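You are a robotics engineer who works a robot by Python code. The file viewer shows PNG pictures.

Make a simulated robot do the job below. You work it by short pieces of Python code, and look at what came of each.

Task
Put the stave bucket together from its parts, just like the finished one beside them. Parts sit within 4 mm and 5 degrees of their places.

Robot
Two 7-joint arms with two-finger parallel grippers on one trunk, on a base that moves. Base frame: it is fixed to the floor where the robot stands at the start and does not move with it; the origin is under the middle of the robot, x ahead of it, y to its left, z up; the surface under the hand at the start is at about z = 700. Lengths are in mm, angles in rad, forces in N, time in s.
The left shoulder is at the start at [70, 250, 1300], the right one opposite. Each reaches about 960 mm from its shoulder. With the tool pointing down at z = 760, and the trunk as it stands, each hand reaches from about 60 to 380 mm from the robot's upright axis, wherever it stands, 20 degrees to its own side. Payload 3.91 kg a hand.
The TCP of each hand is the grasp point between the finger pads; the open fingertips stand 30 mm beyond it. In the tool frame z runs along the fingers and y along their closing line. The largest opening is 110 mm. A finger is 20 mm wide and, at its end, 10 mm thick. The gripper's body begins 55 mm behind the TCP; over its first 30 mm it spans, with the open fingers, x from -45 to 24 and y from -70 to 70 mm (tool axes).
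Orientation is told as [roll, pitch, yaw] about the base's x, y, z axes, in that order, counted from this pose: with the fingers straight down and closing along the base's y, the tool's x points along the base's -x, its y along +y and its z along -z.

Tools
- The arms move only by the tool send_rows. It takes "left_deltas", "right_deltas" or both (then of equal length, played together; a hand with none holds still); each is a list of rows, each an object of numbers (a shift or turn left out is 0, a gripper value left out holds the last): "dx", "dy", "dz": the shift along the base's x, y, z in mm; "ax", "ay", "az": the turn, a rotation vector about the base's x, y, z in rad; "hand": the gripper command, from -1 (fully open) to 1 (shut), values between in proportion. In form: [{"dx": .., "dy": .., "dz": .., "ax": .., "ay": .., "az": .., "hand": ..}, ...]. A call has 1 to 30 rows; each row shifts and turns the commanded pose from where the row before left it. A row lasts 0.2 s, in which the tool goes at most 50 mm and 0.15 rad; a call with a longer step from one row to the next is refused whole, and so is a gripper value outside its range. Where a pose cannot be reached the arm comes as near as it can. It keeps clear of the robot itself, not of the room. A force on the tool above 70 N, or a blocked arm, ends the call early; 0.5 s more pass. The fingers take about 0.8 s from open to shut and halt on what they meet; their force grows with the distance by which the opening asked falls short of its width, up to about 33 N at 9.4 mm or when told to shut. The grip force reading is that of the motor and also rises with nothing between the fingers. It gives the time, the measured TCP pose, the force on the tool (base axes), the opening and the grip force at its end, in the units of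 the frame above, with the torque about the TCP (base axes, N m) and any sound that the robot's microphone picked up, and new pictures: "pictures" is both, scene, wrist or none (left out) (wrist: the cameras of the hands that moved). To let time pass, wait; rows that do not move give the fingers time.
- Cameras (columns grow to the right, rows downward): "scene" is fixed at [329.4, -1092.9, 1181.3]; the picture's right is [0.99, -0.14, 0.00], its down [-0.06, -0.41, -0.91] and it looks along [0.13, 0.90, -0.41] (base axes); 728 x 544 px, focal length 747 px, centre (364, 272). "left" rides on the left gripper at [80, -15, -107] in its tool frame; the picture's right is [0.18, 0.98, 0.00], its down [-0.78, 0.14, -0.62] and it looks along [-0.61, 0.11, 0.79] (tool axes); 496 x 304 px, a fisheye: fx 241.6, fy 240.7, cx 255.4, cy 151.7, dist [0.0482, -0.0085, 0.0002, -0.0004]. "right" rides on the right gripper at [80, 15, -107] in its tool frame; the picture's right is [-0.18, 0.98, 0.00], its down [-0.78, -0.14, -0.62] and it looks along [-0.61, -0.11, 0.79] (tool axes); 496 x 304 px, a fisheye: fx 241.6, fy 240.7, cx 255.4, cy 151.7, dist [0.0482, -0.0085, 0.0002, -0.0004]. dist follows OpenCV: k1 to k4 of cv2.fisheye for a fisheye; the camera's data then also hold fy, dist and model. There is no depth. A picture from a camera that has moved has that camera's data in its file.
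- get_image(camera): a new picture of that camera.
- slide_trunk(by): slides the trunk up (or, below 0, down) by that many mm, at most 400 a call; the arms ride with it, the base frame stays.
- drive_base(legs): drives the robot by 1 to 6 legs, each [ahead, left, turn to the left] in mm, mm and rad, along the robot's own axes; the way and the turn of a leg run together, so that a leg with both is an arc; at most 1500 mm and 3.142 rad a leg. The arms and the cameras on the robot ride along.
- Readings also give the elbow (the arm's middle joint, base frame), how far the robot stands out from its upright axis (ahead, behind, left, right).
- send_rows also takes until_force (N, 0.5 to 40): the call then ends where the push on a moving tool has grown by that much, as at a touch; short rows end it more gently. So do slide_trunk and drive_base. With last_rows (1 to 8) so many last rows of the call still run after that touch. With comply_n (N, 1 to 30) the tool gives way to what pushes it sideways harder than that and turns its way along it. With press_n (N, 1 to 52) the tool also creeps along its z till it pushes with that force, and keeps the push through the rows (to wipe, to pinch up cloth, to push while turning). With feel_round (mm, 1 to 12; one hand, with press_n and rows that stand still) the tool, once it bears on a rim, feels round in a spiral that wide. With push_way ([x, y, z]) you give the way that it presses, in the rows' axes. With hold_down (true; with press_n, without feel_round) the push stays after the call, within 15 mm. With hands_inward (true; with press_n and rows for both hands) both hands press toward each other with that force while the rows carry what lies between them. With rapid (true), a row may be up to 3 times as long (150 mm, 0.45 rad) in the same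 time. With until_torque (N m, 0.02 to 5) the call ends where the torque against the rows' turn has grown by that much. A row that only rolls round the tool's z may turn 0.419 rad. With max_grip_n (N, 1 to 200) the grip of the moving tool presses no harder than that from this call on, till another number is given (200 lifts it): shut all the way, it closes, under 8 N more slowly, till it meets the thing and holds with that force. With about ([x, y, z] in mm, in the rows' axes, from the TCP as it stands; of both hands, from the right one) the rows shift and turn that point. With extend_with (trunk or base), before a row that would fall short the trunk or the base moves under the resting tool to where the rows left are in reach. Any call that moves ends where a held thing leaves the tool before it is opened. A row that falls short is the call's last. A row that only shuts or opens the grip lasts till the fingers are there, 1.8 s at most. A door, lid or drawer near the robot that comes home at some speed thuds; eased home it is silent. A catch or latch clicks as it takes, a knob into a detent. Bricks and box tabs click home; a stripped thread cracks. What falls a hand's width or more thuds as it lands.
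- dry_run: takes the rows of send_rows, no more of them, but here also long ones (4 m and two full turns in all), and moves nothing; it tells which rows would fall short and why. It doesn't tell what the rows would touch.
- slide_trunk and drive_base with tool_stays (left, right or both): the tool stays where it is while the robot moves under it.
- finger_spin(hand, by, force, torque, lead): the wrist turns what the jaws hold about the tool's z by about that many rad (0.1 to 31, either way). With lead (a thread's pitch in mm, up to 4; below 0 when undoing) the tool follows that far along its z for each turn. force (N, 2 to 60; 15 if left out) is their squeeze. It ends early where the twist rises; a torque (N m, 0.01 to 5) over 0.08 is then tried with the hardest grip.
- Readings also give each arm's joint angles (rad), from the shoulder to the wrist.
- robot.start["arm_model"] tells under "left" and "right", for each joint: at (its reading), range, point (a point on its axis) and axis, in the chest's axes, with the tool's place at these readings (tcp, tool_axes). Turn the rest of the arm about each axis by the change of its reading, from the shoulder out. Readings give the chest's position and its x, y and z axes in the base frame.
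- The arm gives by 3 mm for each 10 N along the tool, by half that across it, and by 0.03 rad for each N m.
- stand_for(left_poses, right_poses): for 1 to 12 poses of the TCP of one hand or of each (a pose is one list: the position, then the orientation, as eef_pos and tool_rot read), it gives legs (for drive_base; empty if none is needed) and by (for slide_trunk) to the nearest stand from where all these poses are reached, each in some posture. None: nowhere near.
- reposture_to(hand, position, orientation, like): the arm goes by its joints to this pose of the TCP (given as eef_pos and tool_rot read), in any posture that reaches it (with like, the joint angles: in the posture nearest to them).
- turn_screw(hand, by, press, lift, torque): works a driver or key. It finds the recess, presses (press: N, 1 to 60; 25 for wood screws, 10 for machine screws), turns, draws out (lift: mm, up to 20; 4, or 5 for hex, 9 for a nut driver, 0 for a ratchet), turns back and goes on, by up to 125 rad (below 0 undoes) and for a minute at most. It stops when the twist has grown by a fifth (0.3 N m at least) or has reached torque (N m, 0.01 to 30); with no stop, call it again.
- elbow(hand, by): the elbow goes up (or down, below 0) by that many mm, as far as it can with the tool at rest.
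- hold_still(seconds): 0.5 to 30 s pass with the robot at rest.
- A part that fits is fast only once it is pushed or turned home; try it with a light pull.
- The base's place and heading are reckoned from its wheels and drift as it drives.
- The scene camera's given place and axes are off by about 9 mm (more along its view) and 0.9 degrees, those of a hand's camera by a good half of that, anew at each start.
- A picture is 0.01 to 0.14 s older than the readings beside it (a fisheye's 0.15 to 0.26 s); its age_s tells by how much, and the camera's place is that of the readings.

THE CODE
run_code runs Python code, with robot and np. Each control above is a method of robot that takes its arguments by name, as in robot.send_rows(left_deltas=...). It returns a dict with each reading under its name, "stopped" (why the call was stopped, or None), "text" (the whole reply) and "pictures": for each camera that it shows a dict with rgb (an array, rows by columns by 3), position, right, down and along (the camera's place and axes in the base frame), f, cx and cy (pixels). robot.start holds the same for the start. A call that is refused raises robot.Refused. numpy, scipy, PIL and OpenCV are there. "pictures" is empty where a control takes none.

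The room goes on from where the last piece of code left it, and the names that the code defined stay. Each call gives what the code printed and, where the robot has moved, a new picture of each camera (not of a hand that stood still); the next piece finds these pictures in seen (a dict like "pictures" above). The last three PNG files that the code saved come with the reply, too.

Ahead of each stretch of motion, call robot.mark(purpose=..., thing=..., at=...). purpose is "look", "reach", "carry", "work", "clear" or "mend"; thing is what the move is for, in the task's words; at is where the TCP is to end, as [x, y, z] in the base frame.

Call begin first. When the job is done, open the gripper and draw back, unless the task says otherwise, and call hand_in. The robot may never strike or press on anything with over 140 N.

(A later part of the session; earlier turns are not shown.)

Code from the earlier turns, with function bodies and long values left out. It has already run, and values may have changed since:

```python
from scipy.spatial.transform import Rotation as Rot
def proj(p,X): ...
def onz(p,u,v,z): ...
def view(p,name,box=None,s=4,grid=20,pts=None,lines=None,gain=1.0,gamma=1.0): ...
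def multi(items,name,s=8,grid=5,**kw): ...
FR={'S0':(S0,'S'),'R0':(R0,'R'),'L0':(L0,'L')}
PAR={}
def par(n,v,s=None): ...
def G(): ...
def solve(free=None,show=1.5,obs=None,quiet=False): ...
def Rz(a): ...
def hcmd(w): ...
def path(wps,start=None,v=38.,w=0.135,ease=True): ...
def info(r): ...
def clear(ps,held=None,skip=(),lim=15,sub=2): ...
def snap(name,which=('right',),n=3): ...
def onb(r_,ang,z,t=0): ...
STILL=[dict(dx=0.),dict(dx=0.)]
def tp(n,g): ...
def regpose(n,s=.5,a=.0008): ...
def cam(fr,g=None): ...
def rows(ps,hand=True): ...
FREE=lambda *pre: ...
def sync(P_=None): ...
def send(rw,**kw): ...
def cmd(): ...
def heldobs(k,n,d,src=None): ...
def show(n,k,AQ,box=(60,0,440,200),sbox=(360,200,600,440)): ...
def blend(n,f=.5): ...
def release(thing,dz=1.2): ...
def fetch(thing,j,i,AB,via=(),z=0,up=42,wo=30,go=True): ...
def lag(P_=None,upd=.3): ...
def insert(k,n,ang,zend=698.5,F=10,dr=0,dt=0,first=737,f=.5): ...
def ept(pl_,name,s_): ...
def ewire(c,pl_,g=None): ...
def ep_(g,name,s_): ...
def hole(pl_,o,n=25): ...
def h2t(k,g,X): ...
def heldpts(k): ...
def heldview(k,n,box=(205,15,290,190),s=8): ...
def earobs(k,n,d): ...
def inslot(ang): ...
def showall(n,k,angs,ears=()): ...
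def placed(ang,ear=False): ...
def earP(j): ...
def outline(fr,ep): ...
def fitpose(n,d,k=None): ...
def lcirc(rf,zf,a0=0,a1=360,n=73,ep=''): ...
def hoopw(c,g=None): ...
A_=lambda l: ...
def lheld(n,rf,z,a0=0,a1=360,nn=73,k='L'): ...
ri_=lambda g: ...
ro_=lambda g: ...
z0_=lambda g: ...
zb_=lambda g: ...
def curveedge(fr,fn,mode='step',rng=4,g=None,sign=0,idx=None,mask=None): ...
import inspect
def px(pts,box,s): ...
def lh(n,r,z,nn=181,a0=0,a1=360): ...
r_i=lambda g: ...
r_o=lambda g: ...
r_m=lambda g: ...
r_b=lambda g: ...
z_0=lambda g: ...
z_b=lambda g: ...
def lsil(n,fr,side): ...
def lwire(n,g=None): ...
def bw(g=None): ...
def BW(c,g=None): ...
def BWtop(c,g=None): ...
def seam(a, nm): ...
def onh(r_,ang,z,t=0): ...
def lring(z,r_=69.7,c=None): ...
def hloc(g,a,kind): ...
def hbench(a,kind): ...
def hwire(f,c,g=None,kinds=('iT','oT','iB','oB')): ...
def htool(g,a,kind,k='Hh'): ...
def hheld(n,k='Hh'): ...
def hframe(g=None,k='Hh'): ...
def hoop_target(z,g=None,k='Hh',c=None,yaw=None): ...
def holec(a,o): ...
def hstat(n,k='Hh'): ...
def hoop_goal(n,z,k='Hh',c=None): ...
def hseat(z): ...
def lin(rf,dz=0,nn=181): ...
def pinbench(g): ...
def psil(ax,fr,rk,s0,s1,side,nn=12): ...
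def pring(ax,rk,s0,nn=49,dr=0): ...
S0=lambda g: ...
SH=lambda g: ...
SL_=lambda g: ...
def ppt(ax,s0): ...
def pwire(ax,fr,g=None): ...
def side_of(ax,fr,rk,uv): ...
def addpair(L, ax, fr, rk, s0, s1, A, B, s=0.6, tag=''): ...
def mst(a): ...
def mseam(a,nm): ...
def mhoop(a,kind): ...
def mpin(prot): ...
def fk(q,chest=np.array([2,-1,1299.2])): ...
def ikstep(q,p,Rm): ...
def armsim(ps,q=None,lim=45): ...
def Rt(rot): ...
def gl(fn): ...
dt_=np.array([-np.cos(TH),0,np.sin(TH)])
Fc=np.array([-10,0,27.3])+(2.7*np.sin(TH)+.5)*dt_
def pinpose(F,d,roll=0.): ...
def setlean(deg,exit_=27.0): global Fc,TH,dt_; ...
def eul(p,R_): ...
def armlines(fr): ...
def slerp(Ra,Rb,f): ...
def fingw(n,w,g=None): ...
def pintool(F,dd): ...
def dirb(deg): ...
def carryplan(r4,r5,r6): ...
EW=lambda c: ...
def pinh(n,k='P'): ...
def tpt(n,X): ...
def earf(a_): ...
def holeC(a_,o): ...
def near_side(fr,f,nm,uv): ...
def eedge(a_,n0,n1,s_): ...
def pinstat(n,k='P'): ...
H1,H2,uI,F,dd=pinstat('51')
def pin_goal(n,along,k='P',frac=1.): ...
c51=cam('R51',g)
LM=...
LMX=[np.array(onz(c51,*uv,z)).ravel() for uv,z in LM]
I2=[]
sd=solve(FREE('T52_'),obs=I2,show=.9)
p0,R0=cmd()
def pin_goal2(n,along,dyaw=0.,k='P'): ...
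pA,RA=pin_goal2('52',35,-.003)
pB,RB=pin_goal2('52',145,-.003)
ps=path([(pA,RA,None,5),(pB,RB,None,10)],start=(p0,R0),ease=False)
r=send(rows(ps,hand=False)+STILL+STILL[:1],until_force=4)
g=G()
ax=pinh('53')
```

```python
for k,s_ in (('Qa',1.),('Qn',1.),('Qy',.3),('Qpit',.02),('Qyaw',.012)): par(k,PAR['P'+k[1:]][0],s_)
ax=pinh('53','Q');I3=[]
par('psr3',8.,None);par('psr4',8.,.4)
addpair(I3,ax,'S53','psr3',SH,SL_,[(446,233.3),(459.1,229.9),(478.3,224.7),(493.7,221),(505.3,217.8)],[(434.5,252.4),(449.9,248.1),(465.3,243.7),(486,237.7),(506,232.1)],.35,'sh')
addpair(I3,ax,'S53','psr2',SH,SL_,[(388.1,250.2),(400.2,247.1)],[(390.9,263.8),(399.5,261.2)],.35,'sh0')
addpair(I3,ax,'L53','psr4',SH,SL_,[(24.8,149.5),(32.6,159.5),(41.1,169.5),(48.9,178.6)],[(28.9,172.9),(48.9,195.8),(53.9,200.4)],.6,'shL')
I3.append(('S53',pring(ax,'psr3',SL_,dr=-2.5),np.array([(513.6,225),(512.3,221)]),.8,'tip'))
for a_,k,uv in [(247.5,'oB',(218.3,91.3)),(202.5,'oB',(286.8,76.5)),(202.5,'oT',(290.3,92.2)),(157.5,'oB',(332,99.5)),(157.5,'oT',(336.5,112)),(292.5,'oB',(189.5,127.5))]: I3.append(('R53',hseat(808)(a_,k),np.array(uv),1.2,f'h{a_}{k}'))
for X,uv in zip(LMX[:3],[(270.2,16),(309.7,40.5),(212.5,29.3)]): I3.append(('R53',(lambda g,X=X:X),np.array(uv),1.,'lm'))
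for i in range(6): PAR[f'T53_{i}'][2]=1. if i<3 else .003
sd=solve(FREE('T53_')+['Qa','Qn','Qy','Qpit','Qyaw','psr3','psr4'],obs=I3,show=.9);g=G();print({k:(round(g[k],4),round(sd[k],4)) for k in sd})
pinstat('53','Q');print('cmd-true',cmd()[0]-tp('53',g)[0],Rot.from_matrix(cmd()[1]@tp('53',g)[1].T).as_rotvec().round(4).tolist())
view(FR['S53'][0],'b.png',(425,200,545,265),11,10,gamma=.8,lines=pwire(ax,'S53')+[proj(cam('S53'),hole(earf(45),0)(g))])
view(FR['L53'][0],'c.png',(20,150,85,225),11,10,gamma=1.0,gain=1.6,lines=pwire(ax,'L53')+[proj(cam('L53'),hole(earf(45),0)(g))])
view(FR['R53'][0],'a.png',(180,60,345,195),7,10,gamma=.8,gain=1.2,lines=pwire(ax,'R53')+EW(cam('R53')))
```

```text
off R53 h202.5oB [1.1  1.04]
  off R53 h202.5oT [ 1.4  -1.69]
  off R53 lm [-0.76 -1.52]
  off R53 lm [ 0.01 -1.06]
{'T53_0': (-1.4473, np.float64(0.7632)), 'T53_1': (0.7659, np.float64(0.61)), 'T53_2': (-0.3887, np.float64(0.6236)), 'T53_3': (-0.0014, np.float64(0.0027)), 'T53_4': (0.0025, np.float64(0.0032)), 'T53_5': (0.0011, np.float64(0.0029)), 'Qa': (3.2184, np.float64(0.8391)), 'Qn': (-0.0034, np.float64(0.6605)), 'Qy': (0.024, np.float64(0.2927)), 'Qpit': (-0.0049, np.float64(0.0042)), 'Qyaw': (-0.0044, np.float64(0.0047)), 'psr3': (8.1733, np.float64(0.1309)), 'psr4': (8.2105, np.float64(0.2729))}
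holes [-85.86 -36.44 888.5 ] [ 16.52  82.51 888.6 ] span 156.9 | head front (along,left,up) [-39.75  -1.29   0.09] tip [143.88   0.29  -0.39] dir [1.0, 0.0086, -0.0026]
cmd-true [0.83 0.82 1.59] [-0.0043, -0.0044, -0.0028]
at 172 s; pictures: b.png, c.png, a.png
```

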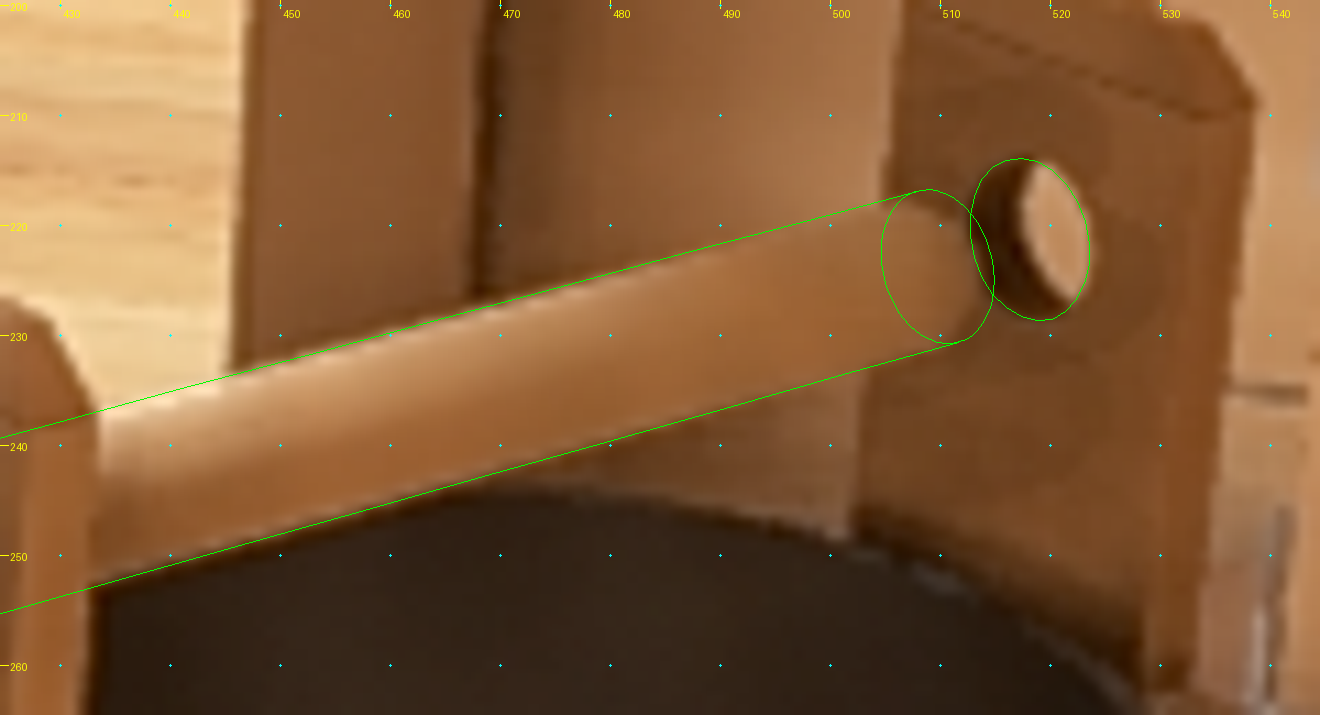

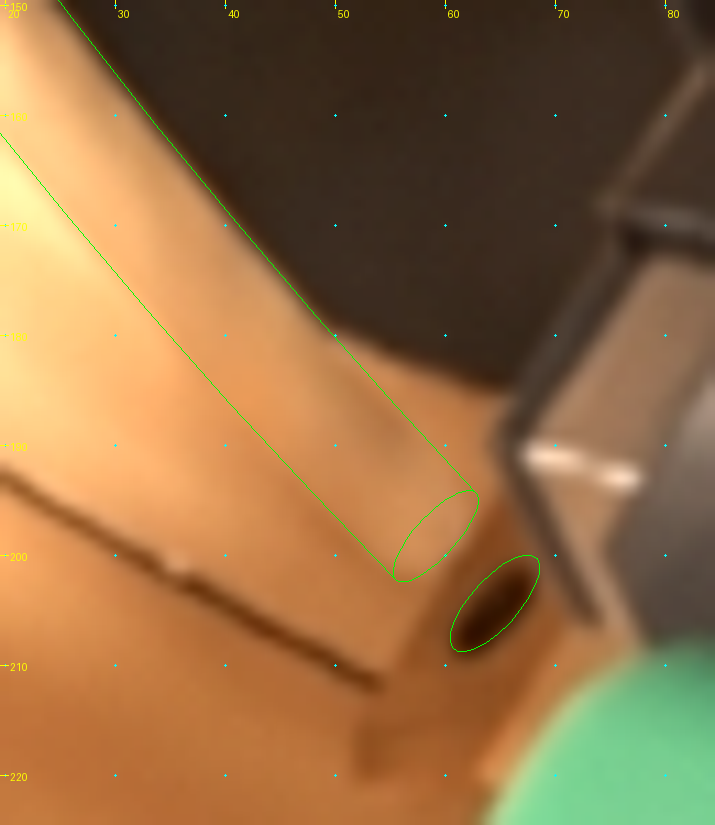

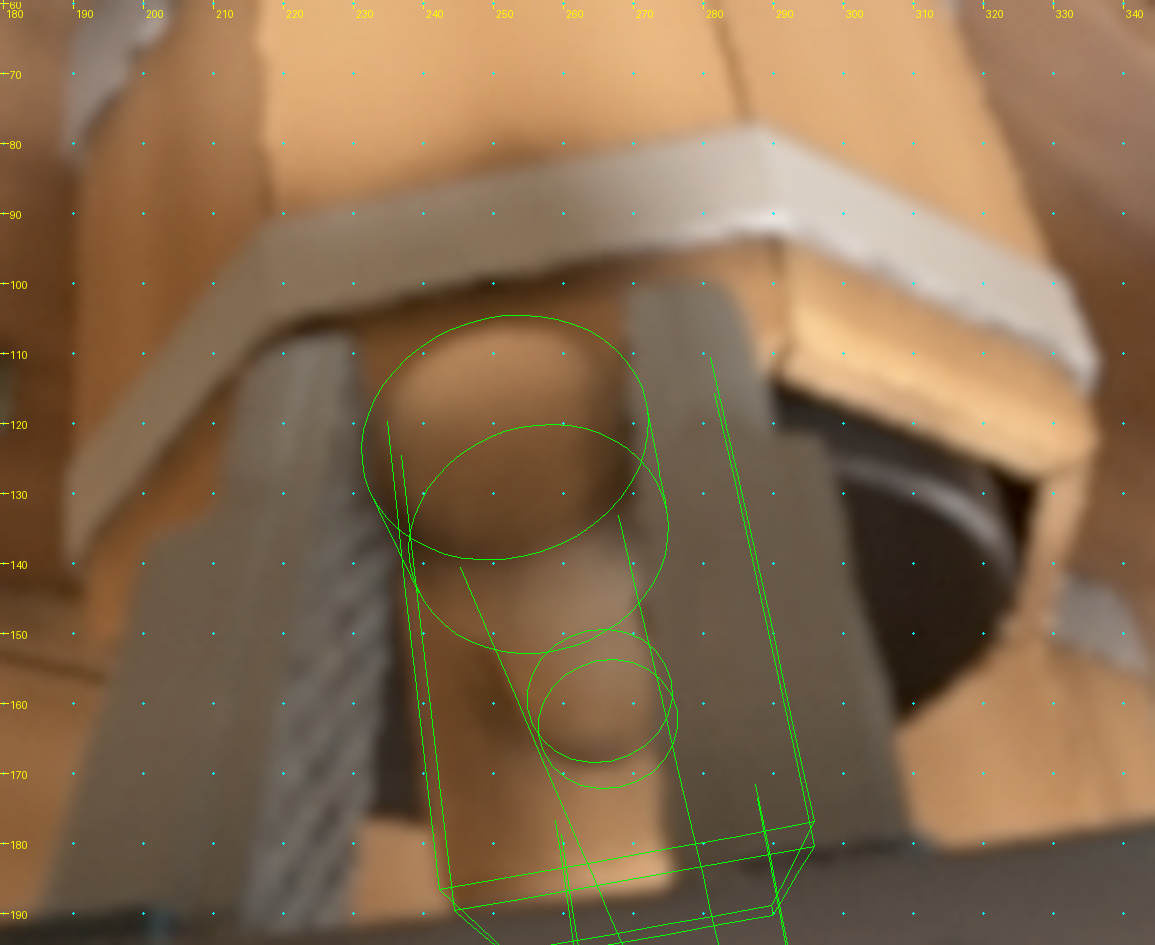

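```python
p0,R0=cmd()
pA,RA=pin_goal2('53',152,.002,'Q');pB,RB=pin_goal2('53',182.6,.002,'Q')
eL=np.cross([0,0,1.],uI)
pA-=.3*eL;pB-=.3*eL
print(pA-p0,pB-p0,Rot.from_matrix(RA@R0.T).as_rotvec().round(4).tolist())
robot.mark(purpose='work',thing='handle pin',at=[float(x) for x in pB+2*uI])
ps=path([(pA,RA,None,4),(pB,RB,None,4)],start=(p0,R0),ease=False)
r=send(rows(ps,hand=False)+STILL+STILL[:1],until_force=3.5);info(r)
snap('54',('right','scene','left'));regpose('54');g=G();ax=pinh('54','Q');pinstat('54','Q')
multi([(FR['S54'][0],(360,185,570,305),dict(gamma=.8)),(FR['S54'][0],(360,185,570,305),dict(gamma=.8,lines=pwire(ax,'S54')+EW(cam('S54'))))],'b.png',s=7,grid=10)
view(FR['L54'][0],'c.png',(0,80,120,230),7,10,gamma=.9)
```

```text
[ 6.72  4.58 -0.15] [34.21 18.03 -0.13] [0.0012, -0.0023, -0.0066]
t 175.1 stop: None | pos [ 461.9 -403.2  909.6] uv [-101.64  -57.83] rot [0.059, -0.449, 0.433] F [0.2, 0.0, -0.4] M [0.02, 0.01, 0.01] w 23.9 gf 33.3
   q [-0.998, 2.335, -0.075, 2.053, 2.615, 0.211, -0.693] elbow [310.7, -540.4, 1430.0] chest [2.4, -0.6, 1299.1] {}
holes [-85.86 -36.44 888.5 ] [ 16.52  82.51 888.6 ] span 156.9 | head front (along,left,up) [-0.7  -0.89  1.29] tip [182.93  -1.19   2.63] dir [1.0, -0.0016, 0.0073]
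at 175 s; pictures: scene, right, b.png, c.png
```

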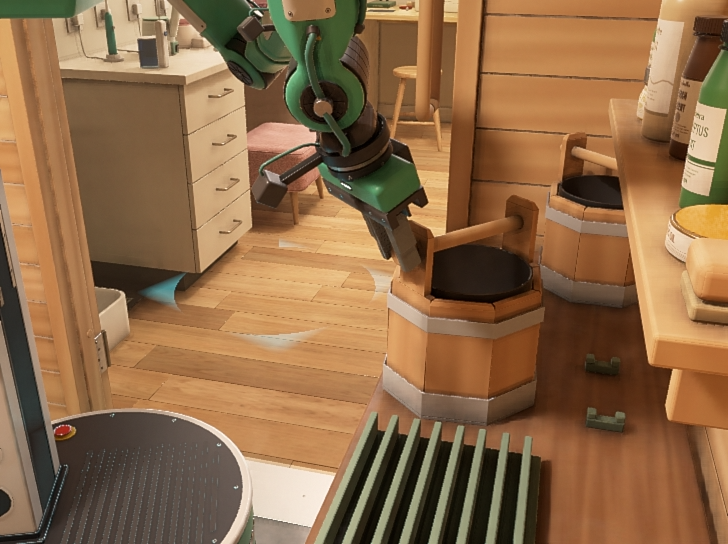

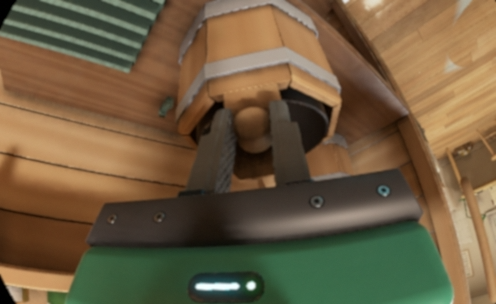

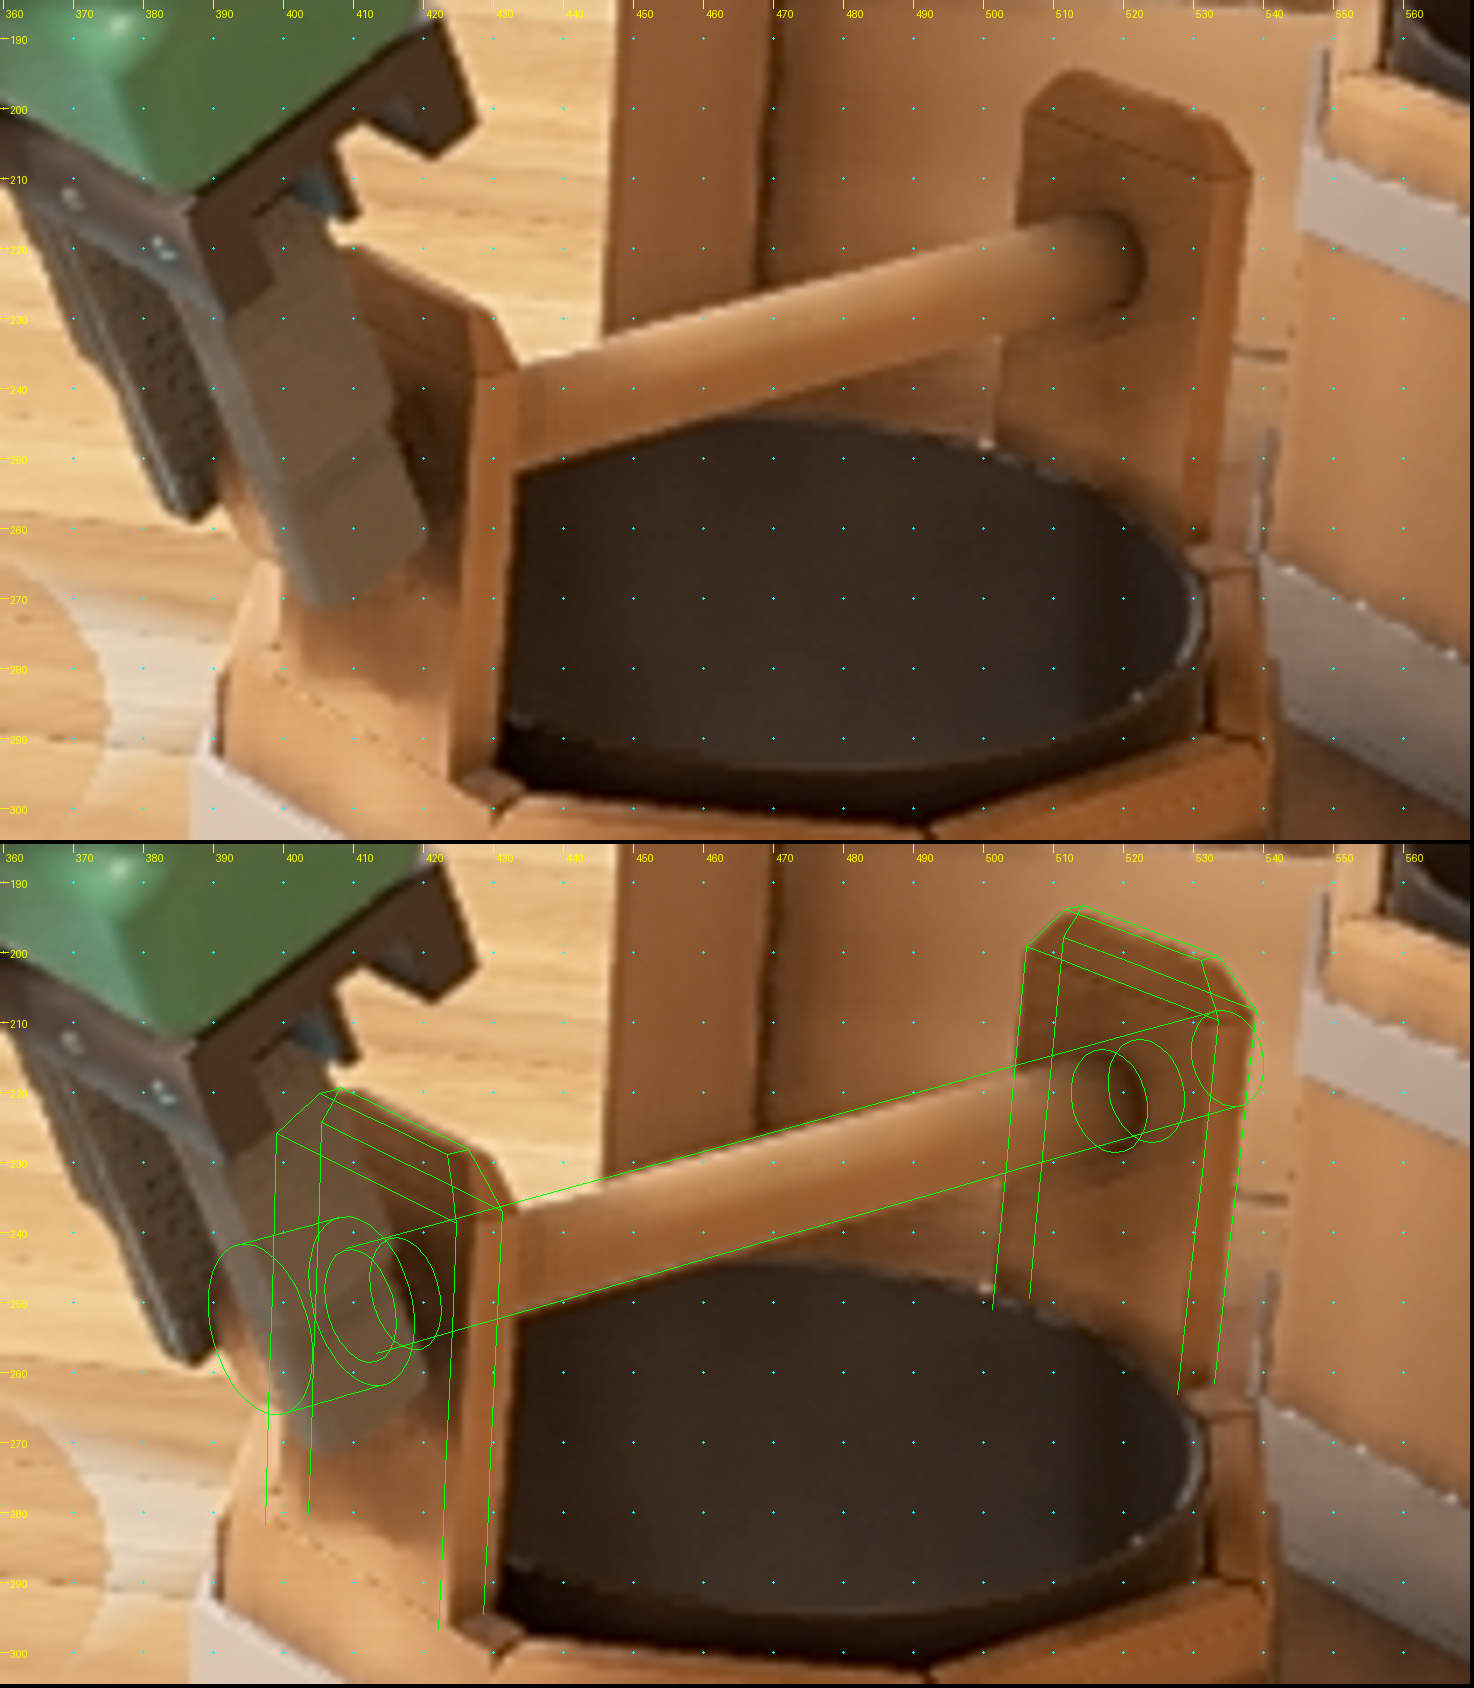

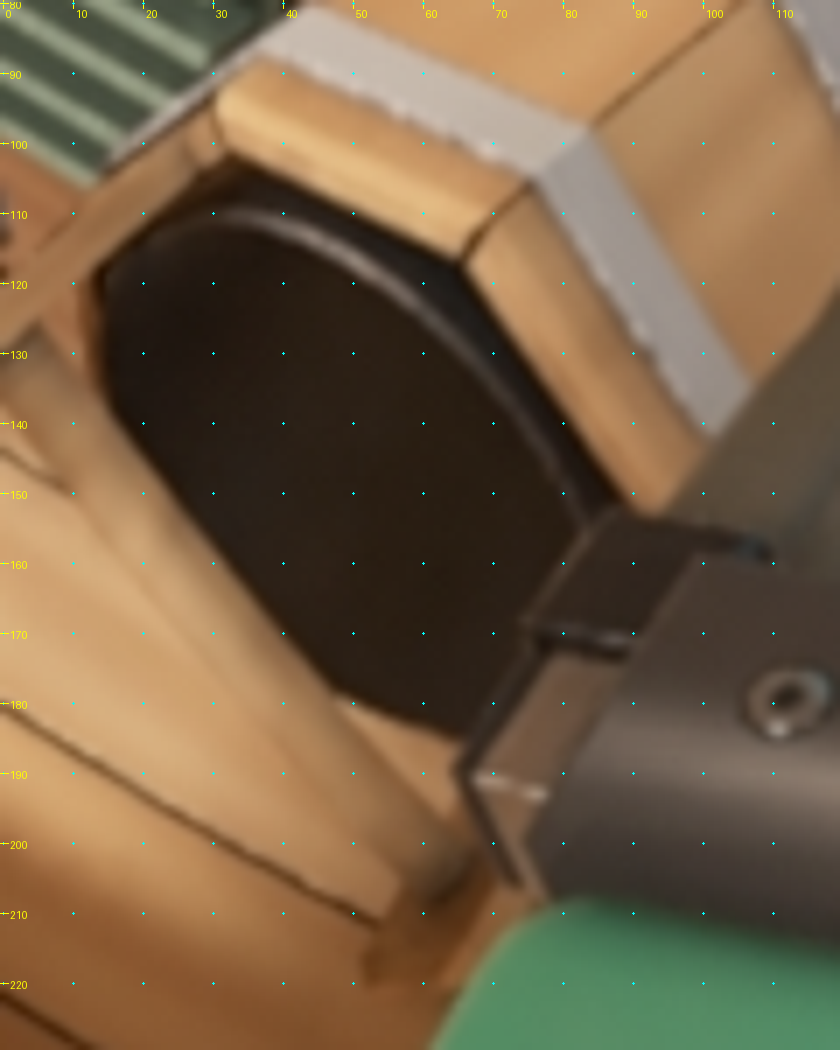

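```python
st=dict(dx=float(uI[0]*.9),dy=float(uI[1]*.9))
r=send([st]*6+STILL,until_force=2.0);info(r);print(r['text'][:300])
snap('55',('right','scene','left'));regpose('55');g=G();ax=pinh('55','Q');pinstat('55','Q')
multi([(FR[k][0],(380,185,560,305),dict(gamma=.8)) for k in('S54','S55')],'b.png',s=8,grid=10)
view(FR['R55'][0],'a.png',(190,50,330,200),7,10,gamma=.8,gain=1.2)
```

```text
t 176.9 stop: None | pos [ 467.7 -399.8  909.4] uv [-97.65 -52.41] rot [0.059, -0.447, 0.433] F [-0.4, 0.1, -1.0] M [-0.03, 0.06, -0.02] w 23.9 gf 33.3
   q [-1.005, 2.349, -0.063, 2.046, 2.62, 0.209, -0.684] elbow [319.6, -537.0, 1430.7] chest [2.3, -0.7, 1299.1] {}
clock: 176.9
left_eef_pos: [416.9, -76.4, 958.5]
left_tool_rot: [0.003, 0.003, -0.001]
left_force: [0.4, -0.7, -0.8]
left_mean force: [0.39, 0.0, -0.21]
left_wrist_torque: [0.01, -0.03, 0.01]
left_gripper_width: 110.0
left_gripper_force: 0.1
left_joint angles: [0.719, 0.065, -1.134, 1.845, 0.752, -2
holes [-85.86 -36.44 888.5 ] [ 16.52  82.51 888.6 ] span 156.9 | head front (along,left,up) [ 5.69 -0.57  1.15] tip [189.32  -0.89   2.09] dir [1.0, -0.0017, 0.0051]
at 177 s; pictures: scene, right, b.png, a.png
```

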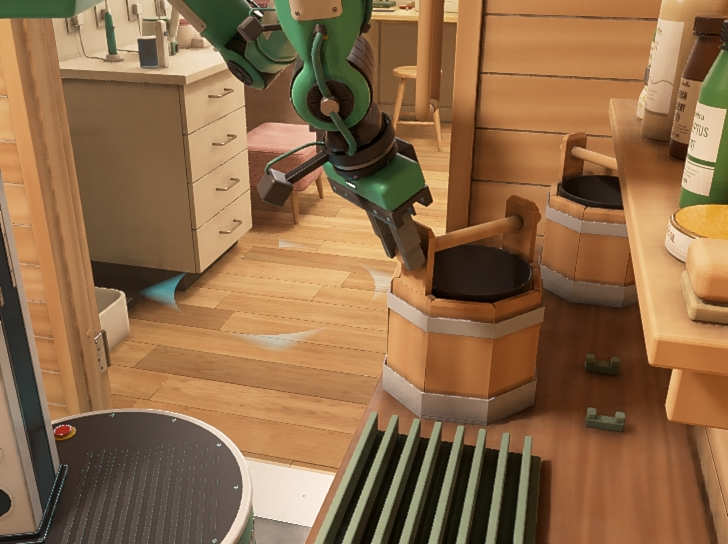

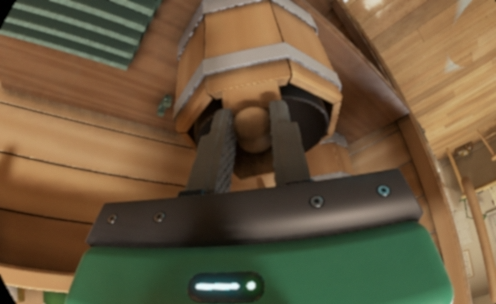

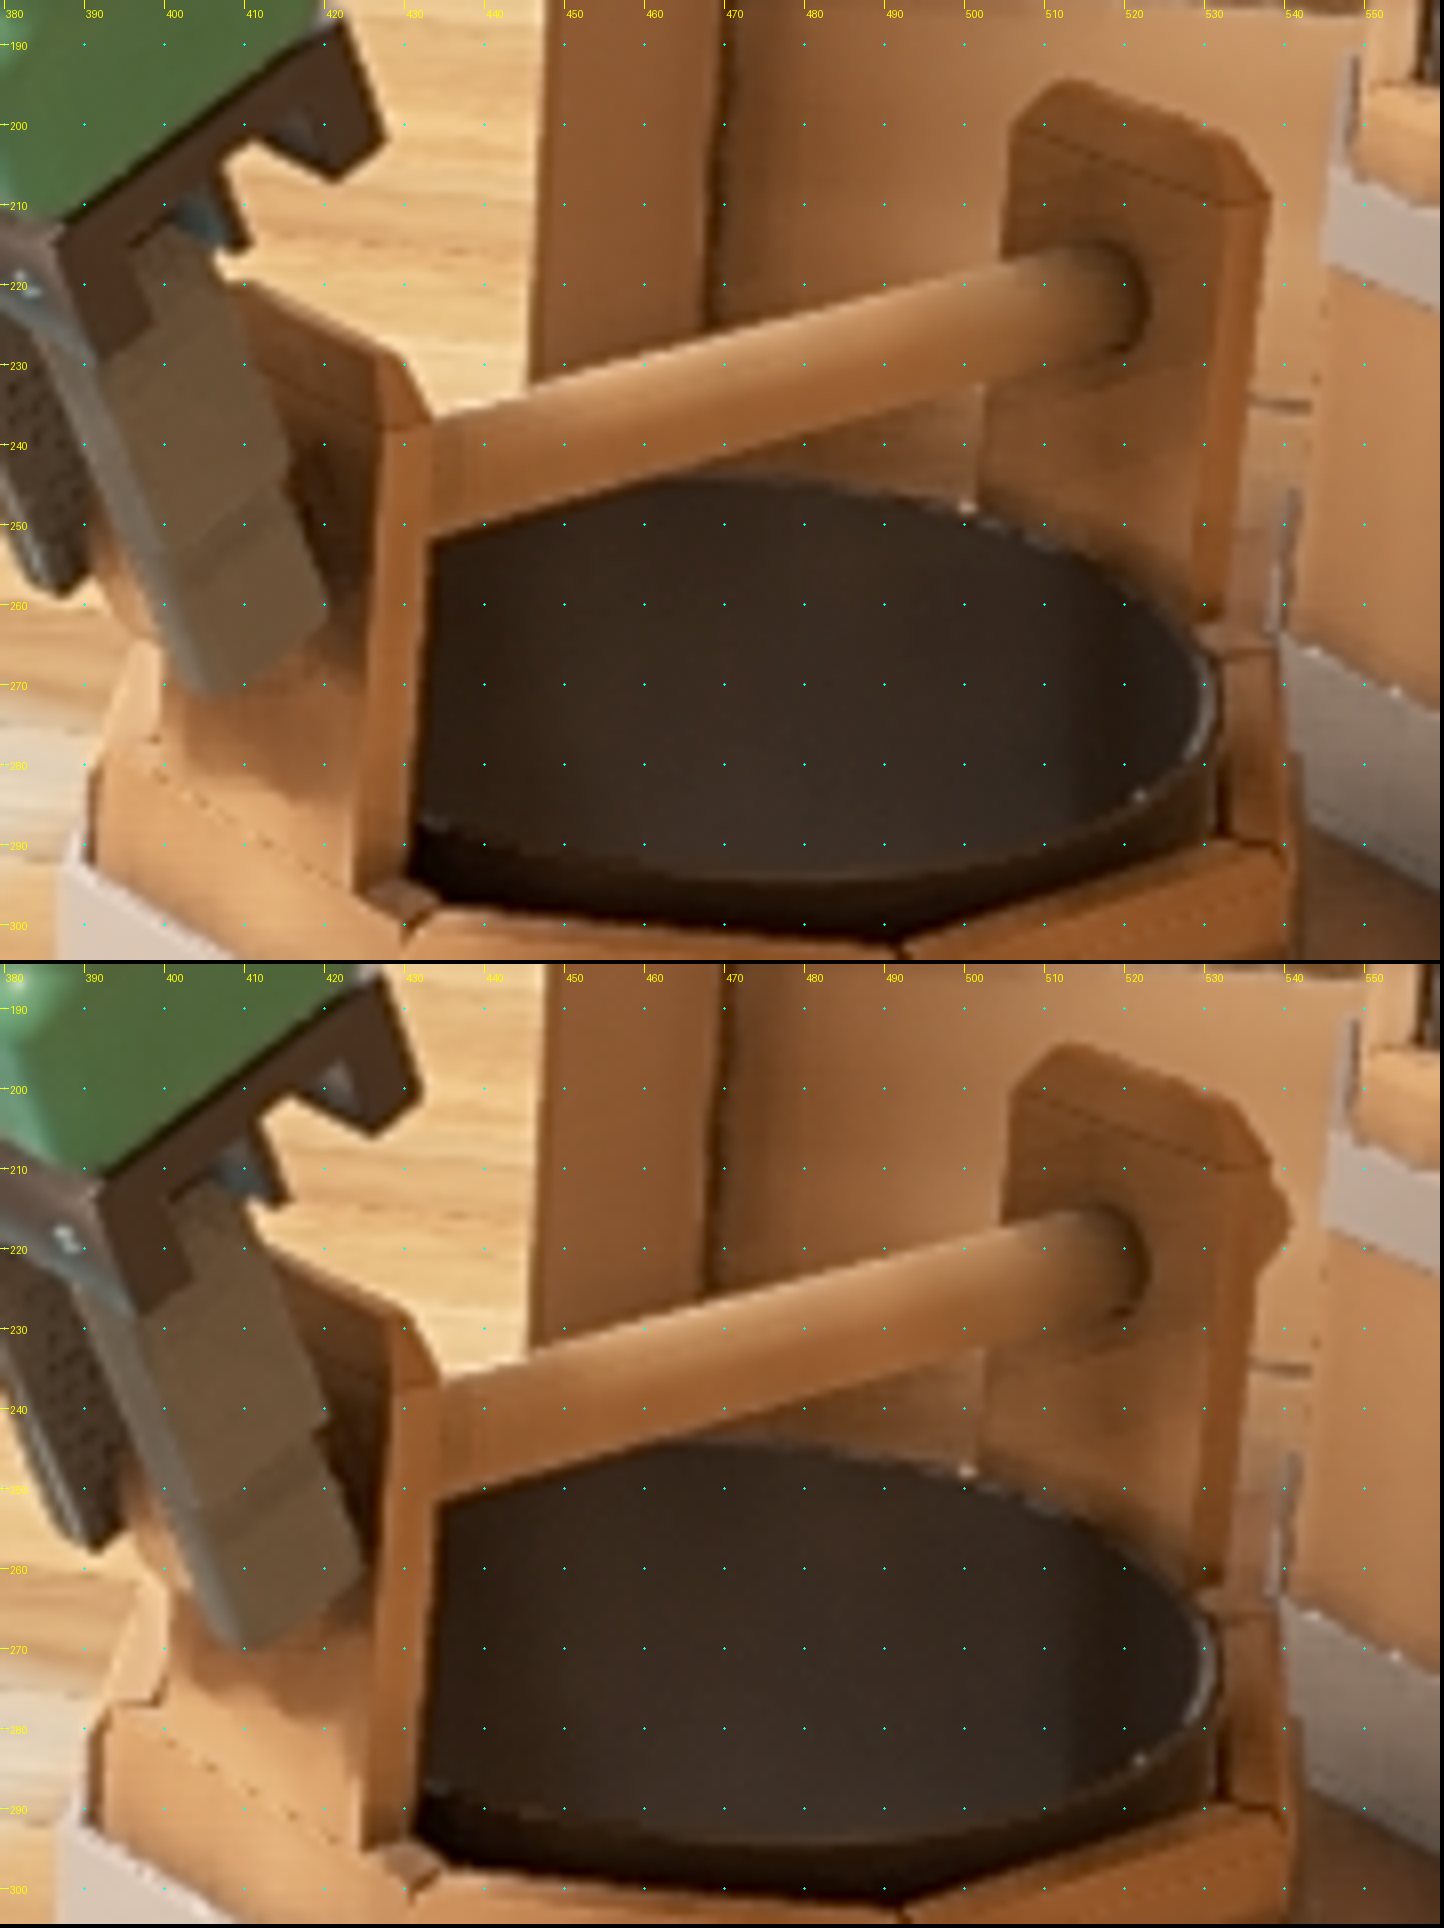

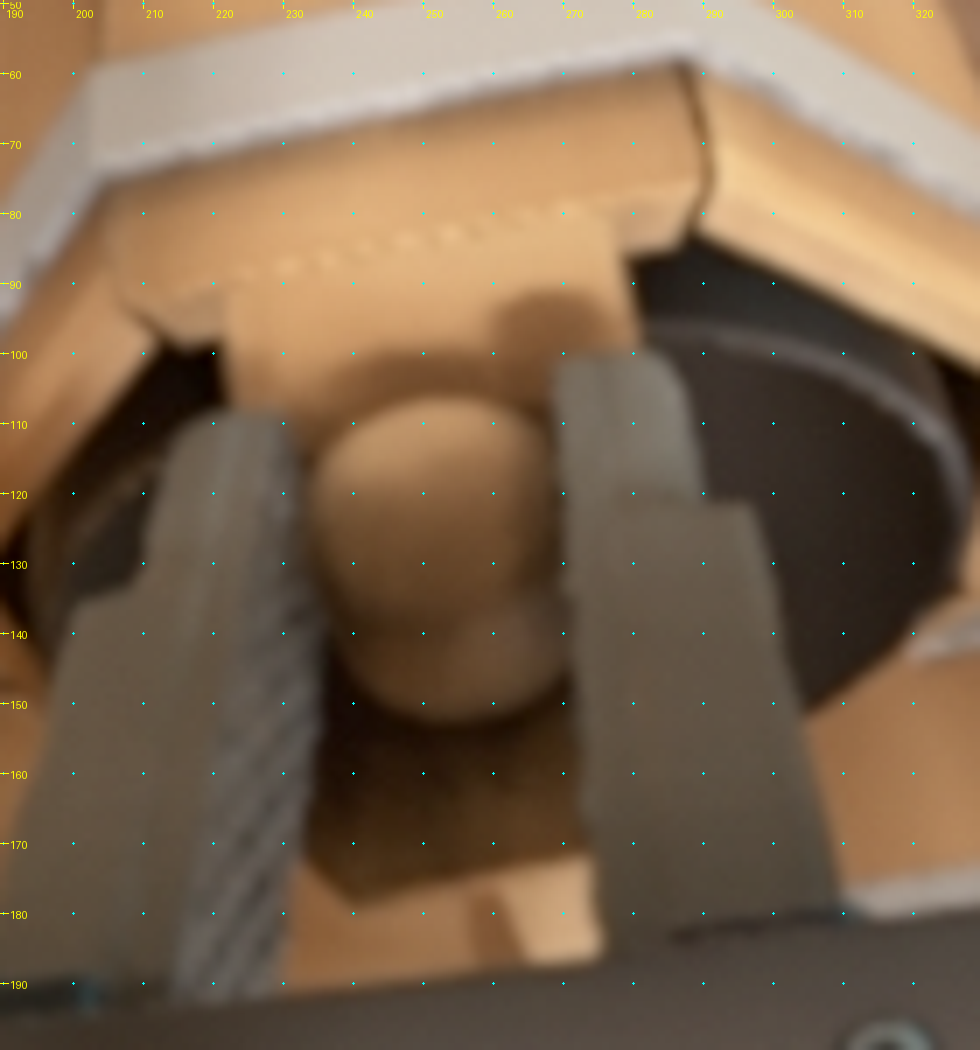

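```python
p0,R0=cmd();dR=Rot.from_rotvec(-.008*eL).as_matrix();Fw=p0+R0@(Fc+3*dt_)
p1=Fw+dR@(p0-Fw)+[0,0,-1.9];R1=dR@R0
robot.mark(purpose='work',thing='handle pin',at=[float(x) for x in p1-4.6*uI])
ps=[(p0,R0,24),(p1,R1,24)]+[(p1-uI*s_,R1,24) for s_ in(1.1,2.3,3.5,4.6)]
r=send(rows(ps,hand=False)+STILL+STILL[:1]);info(r);print(r.get('right_mean force'))
snap('56',('right','scene','left'));regpose('56');g=G();pinstat('56','Q')
multi([(FR[k][0],(380,185,560,305),dict(gamma=.8)) for k in('S51','S56')],'b.png',s=8,grid=10)
view(FR['R56'][0],'a.png',(190,50,330,200),7,10,gamma=.8,gain=1.2)
```

```text
t 178.6 stop: None | pos [ 463.5 -400.7  908.3] uv [-101.15  -54.9 ] rot [0.057, -0.457, 0.435] F [0.4, 0.3, 3.6] M [0.01, -0.1, 0.02] w 23.9 gf 33.2
   q [-1.007, 2.334, -0.07, 2.051, 2.608, 0.225, -0.689] elbow [312.6, -539.5, 1426.9] chest [2.2, -0.4, 1299.1] {}
[0.33, 0.71, 2.2]
holes [-85.86 -36.44 888.5 ] [ 16.52  82.51 888.6 ] span 156.9 | head front (along,left,up) [ 1.22 -0.46  0.21] tip [184.83  -0.76   2.91] dir [0.9999, -0.0016, 0.0147]
at 179 s; pictures: scene, right, b.png, a.png
```

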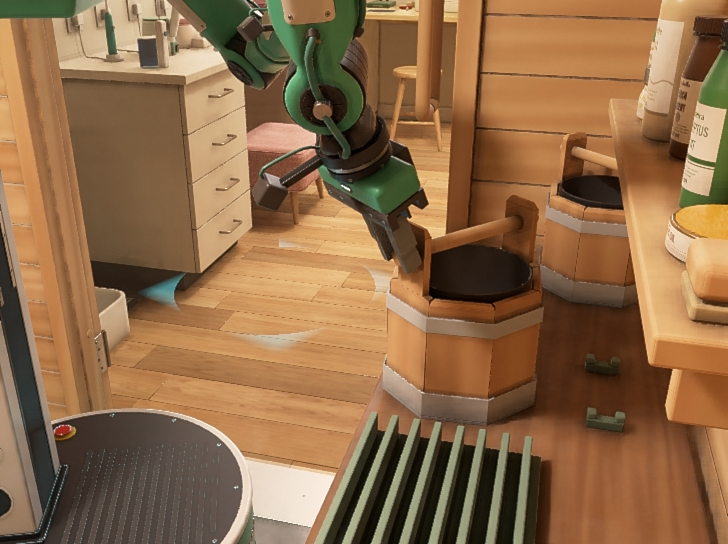

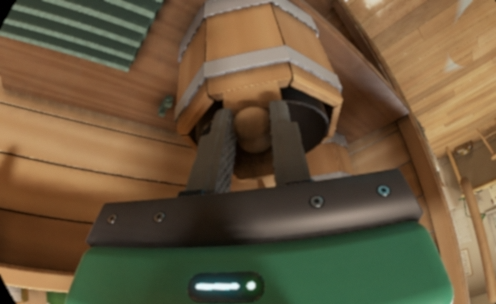

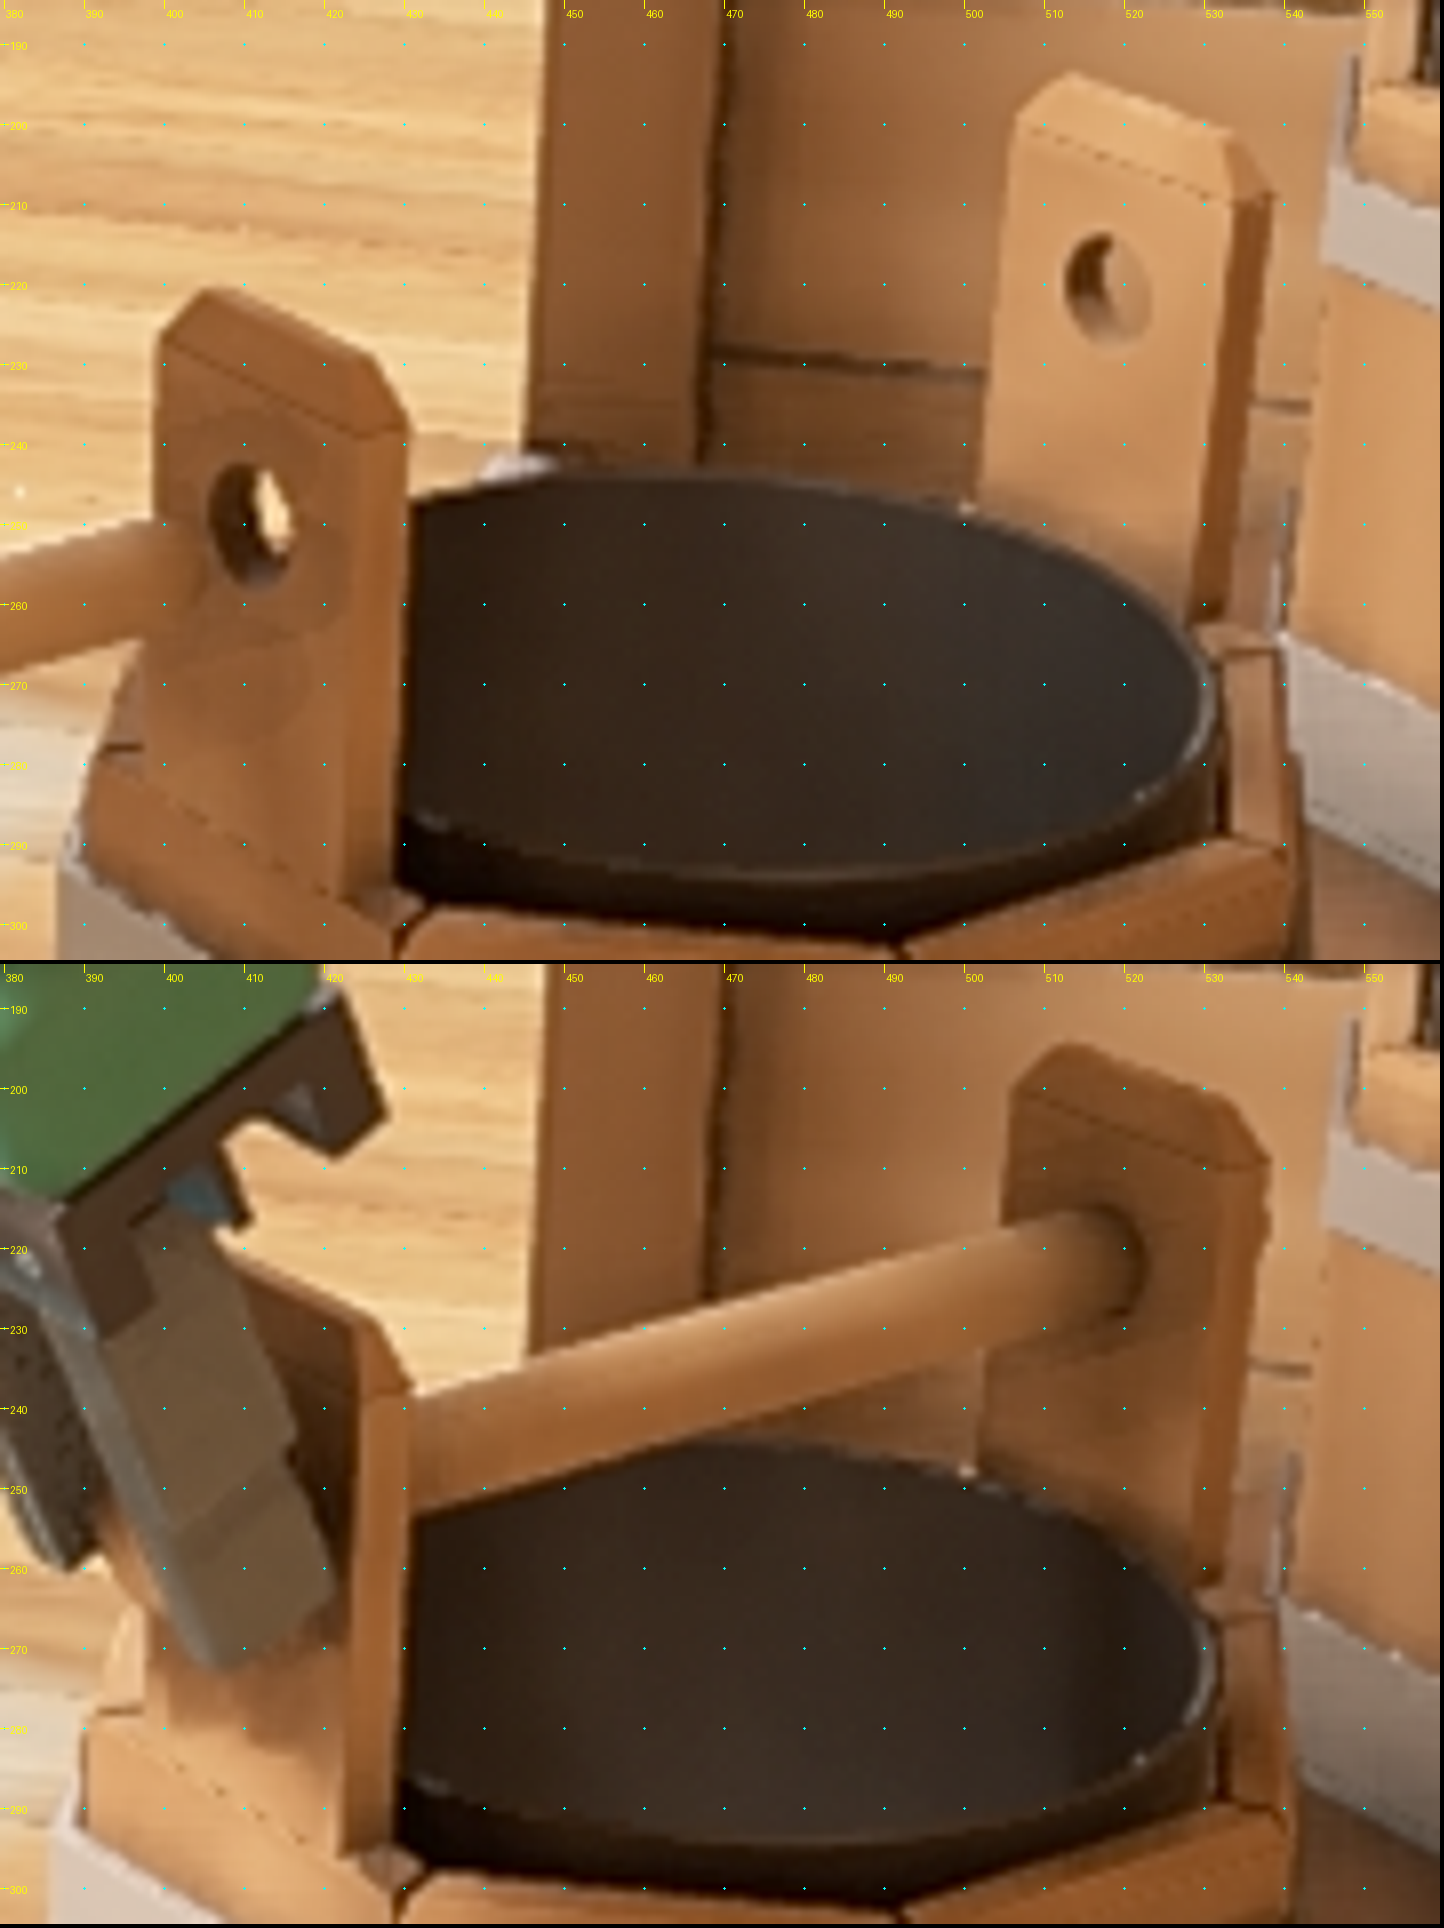

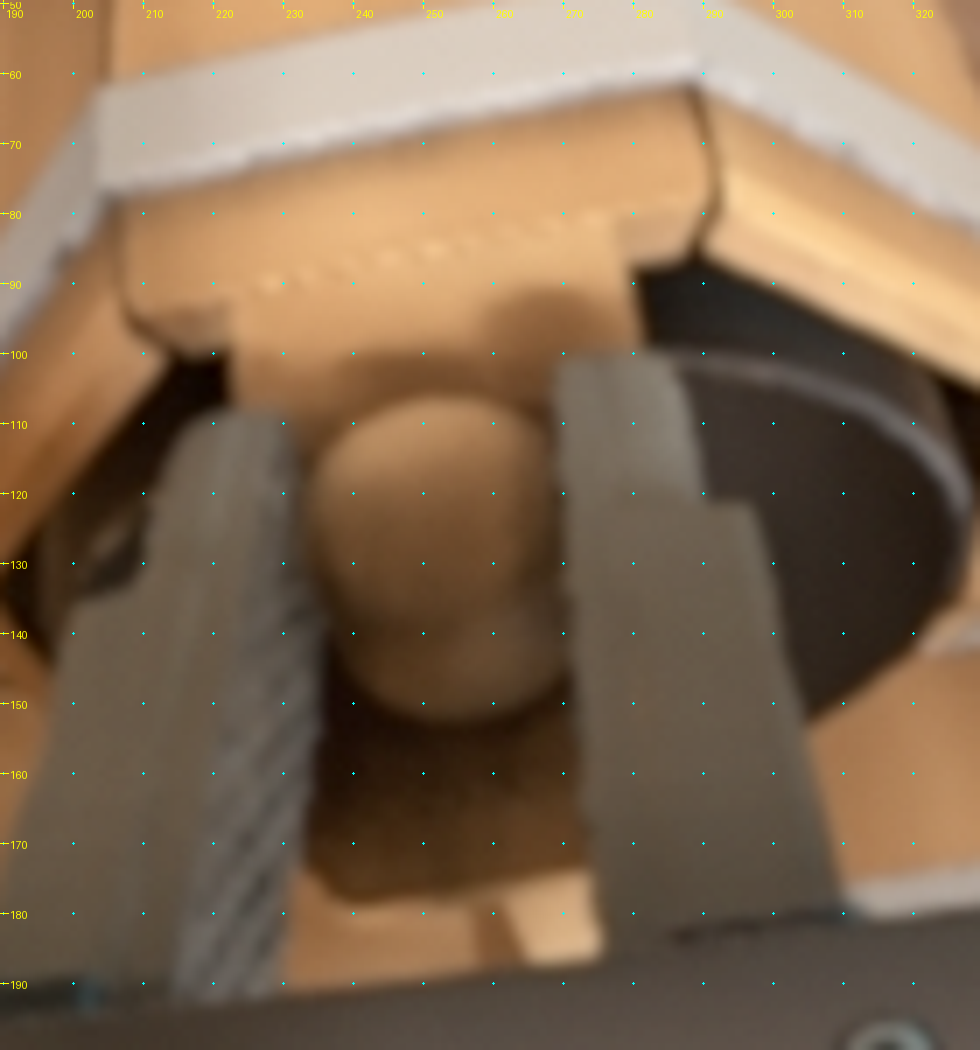

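```python
p0,R0=cmd()
pF=p0-uI*75+[0,0,85]
robot.mark(purpose='clear',thing='handle pin',at=[float(x) for x in pF])
r=send([dict(dz=.6,hand=hcmd(44)),dict(dx=0.),dict(dx=0.)]);info(r)
snap('57',('right','scene','left'));regpose('57');g=G()
p0,R0=cmd()
psF=path([(p0-uI*22+[0,0,16],R0,44,16),(pF,R0,110,30)],start=(p0,R0))
clear(psF,lim=15);armsim(psF,lim=30)
print(robot.dry_run(right_deltas=rows(psF))['text'])
multi([(FR[k][0],(380,185,560,305),dict(gamma=.8)) for k in('S56','S57')],'b.png',s=7,grid=10)
view(FR['R57'][0],'a.png',(180,50,340,200),7,10,gamma=.8,gain=1.2)
```

```text
t 179.6 stop: None | pos [ 463.2 -401.   908.3] uv [-101.31  -55.29] rot [0.059, -0.456, 0.433] F [1.0, -0.3, -0.4] M [0.02, 0.04, 0.02] w 43.8 gf 0.0
   q [-1.007, 2.334, -0.07, 2.051, 2.606, 0.223, -0.689] elbow [314.2, -540.7, 1428.5] chest [2.3, -0.6, 1299.1] {}
rows 6 near: {('fing', 's225ear'): (3.0, 1)}
arm near {}
every row is in reach
at 180 s; pictures: scene, right, b.png, a.png
```

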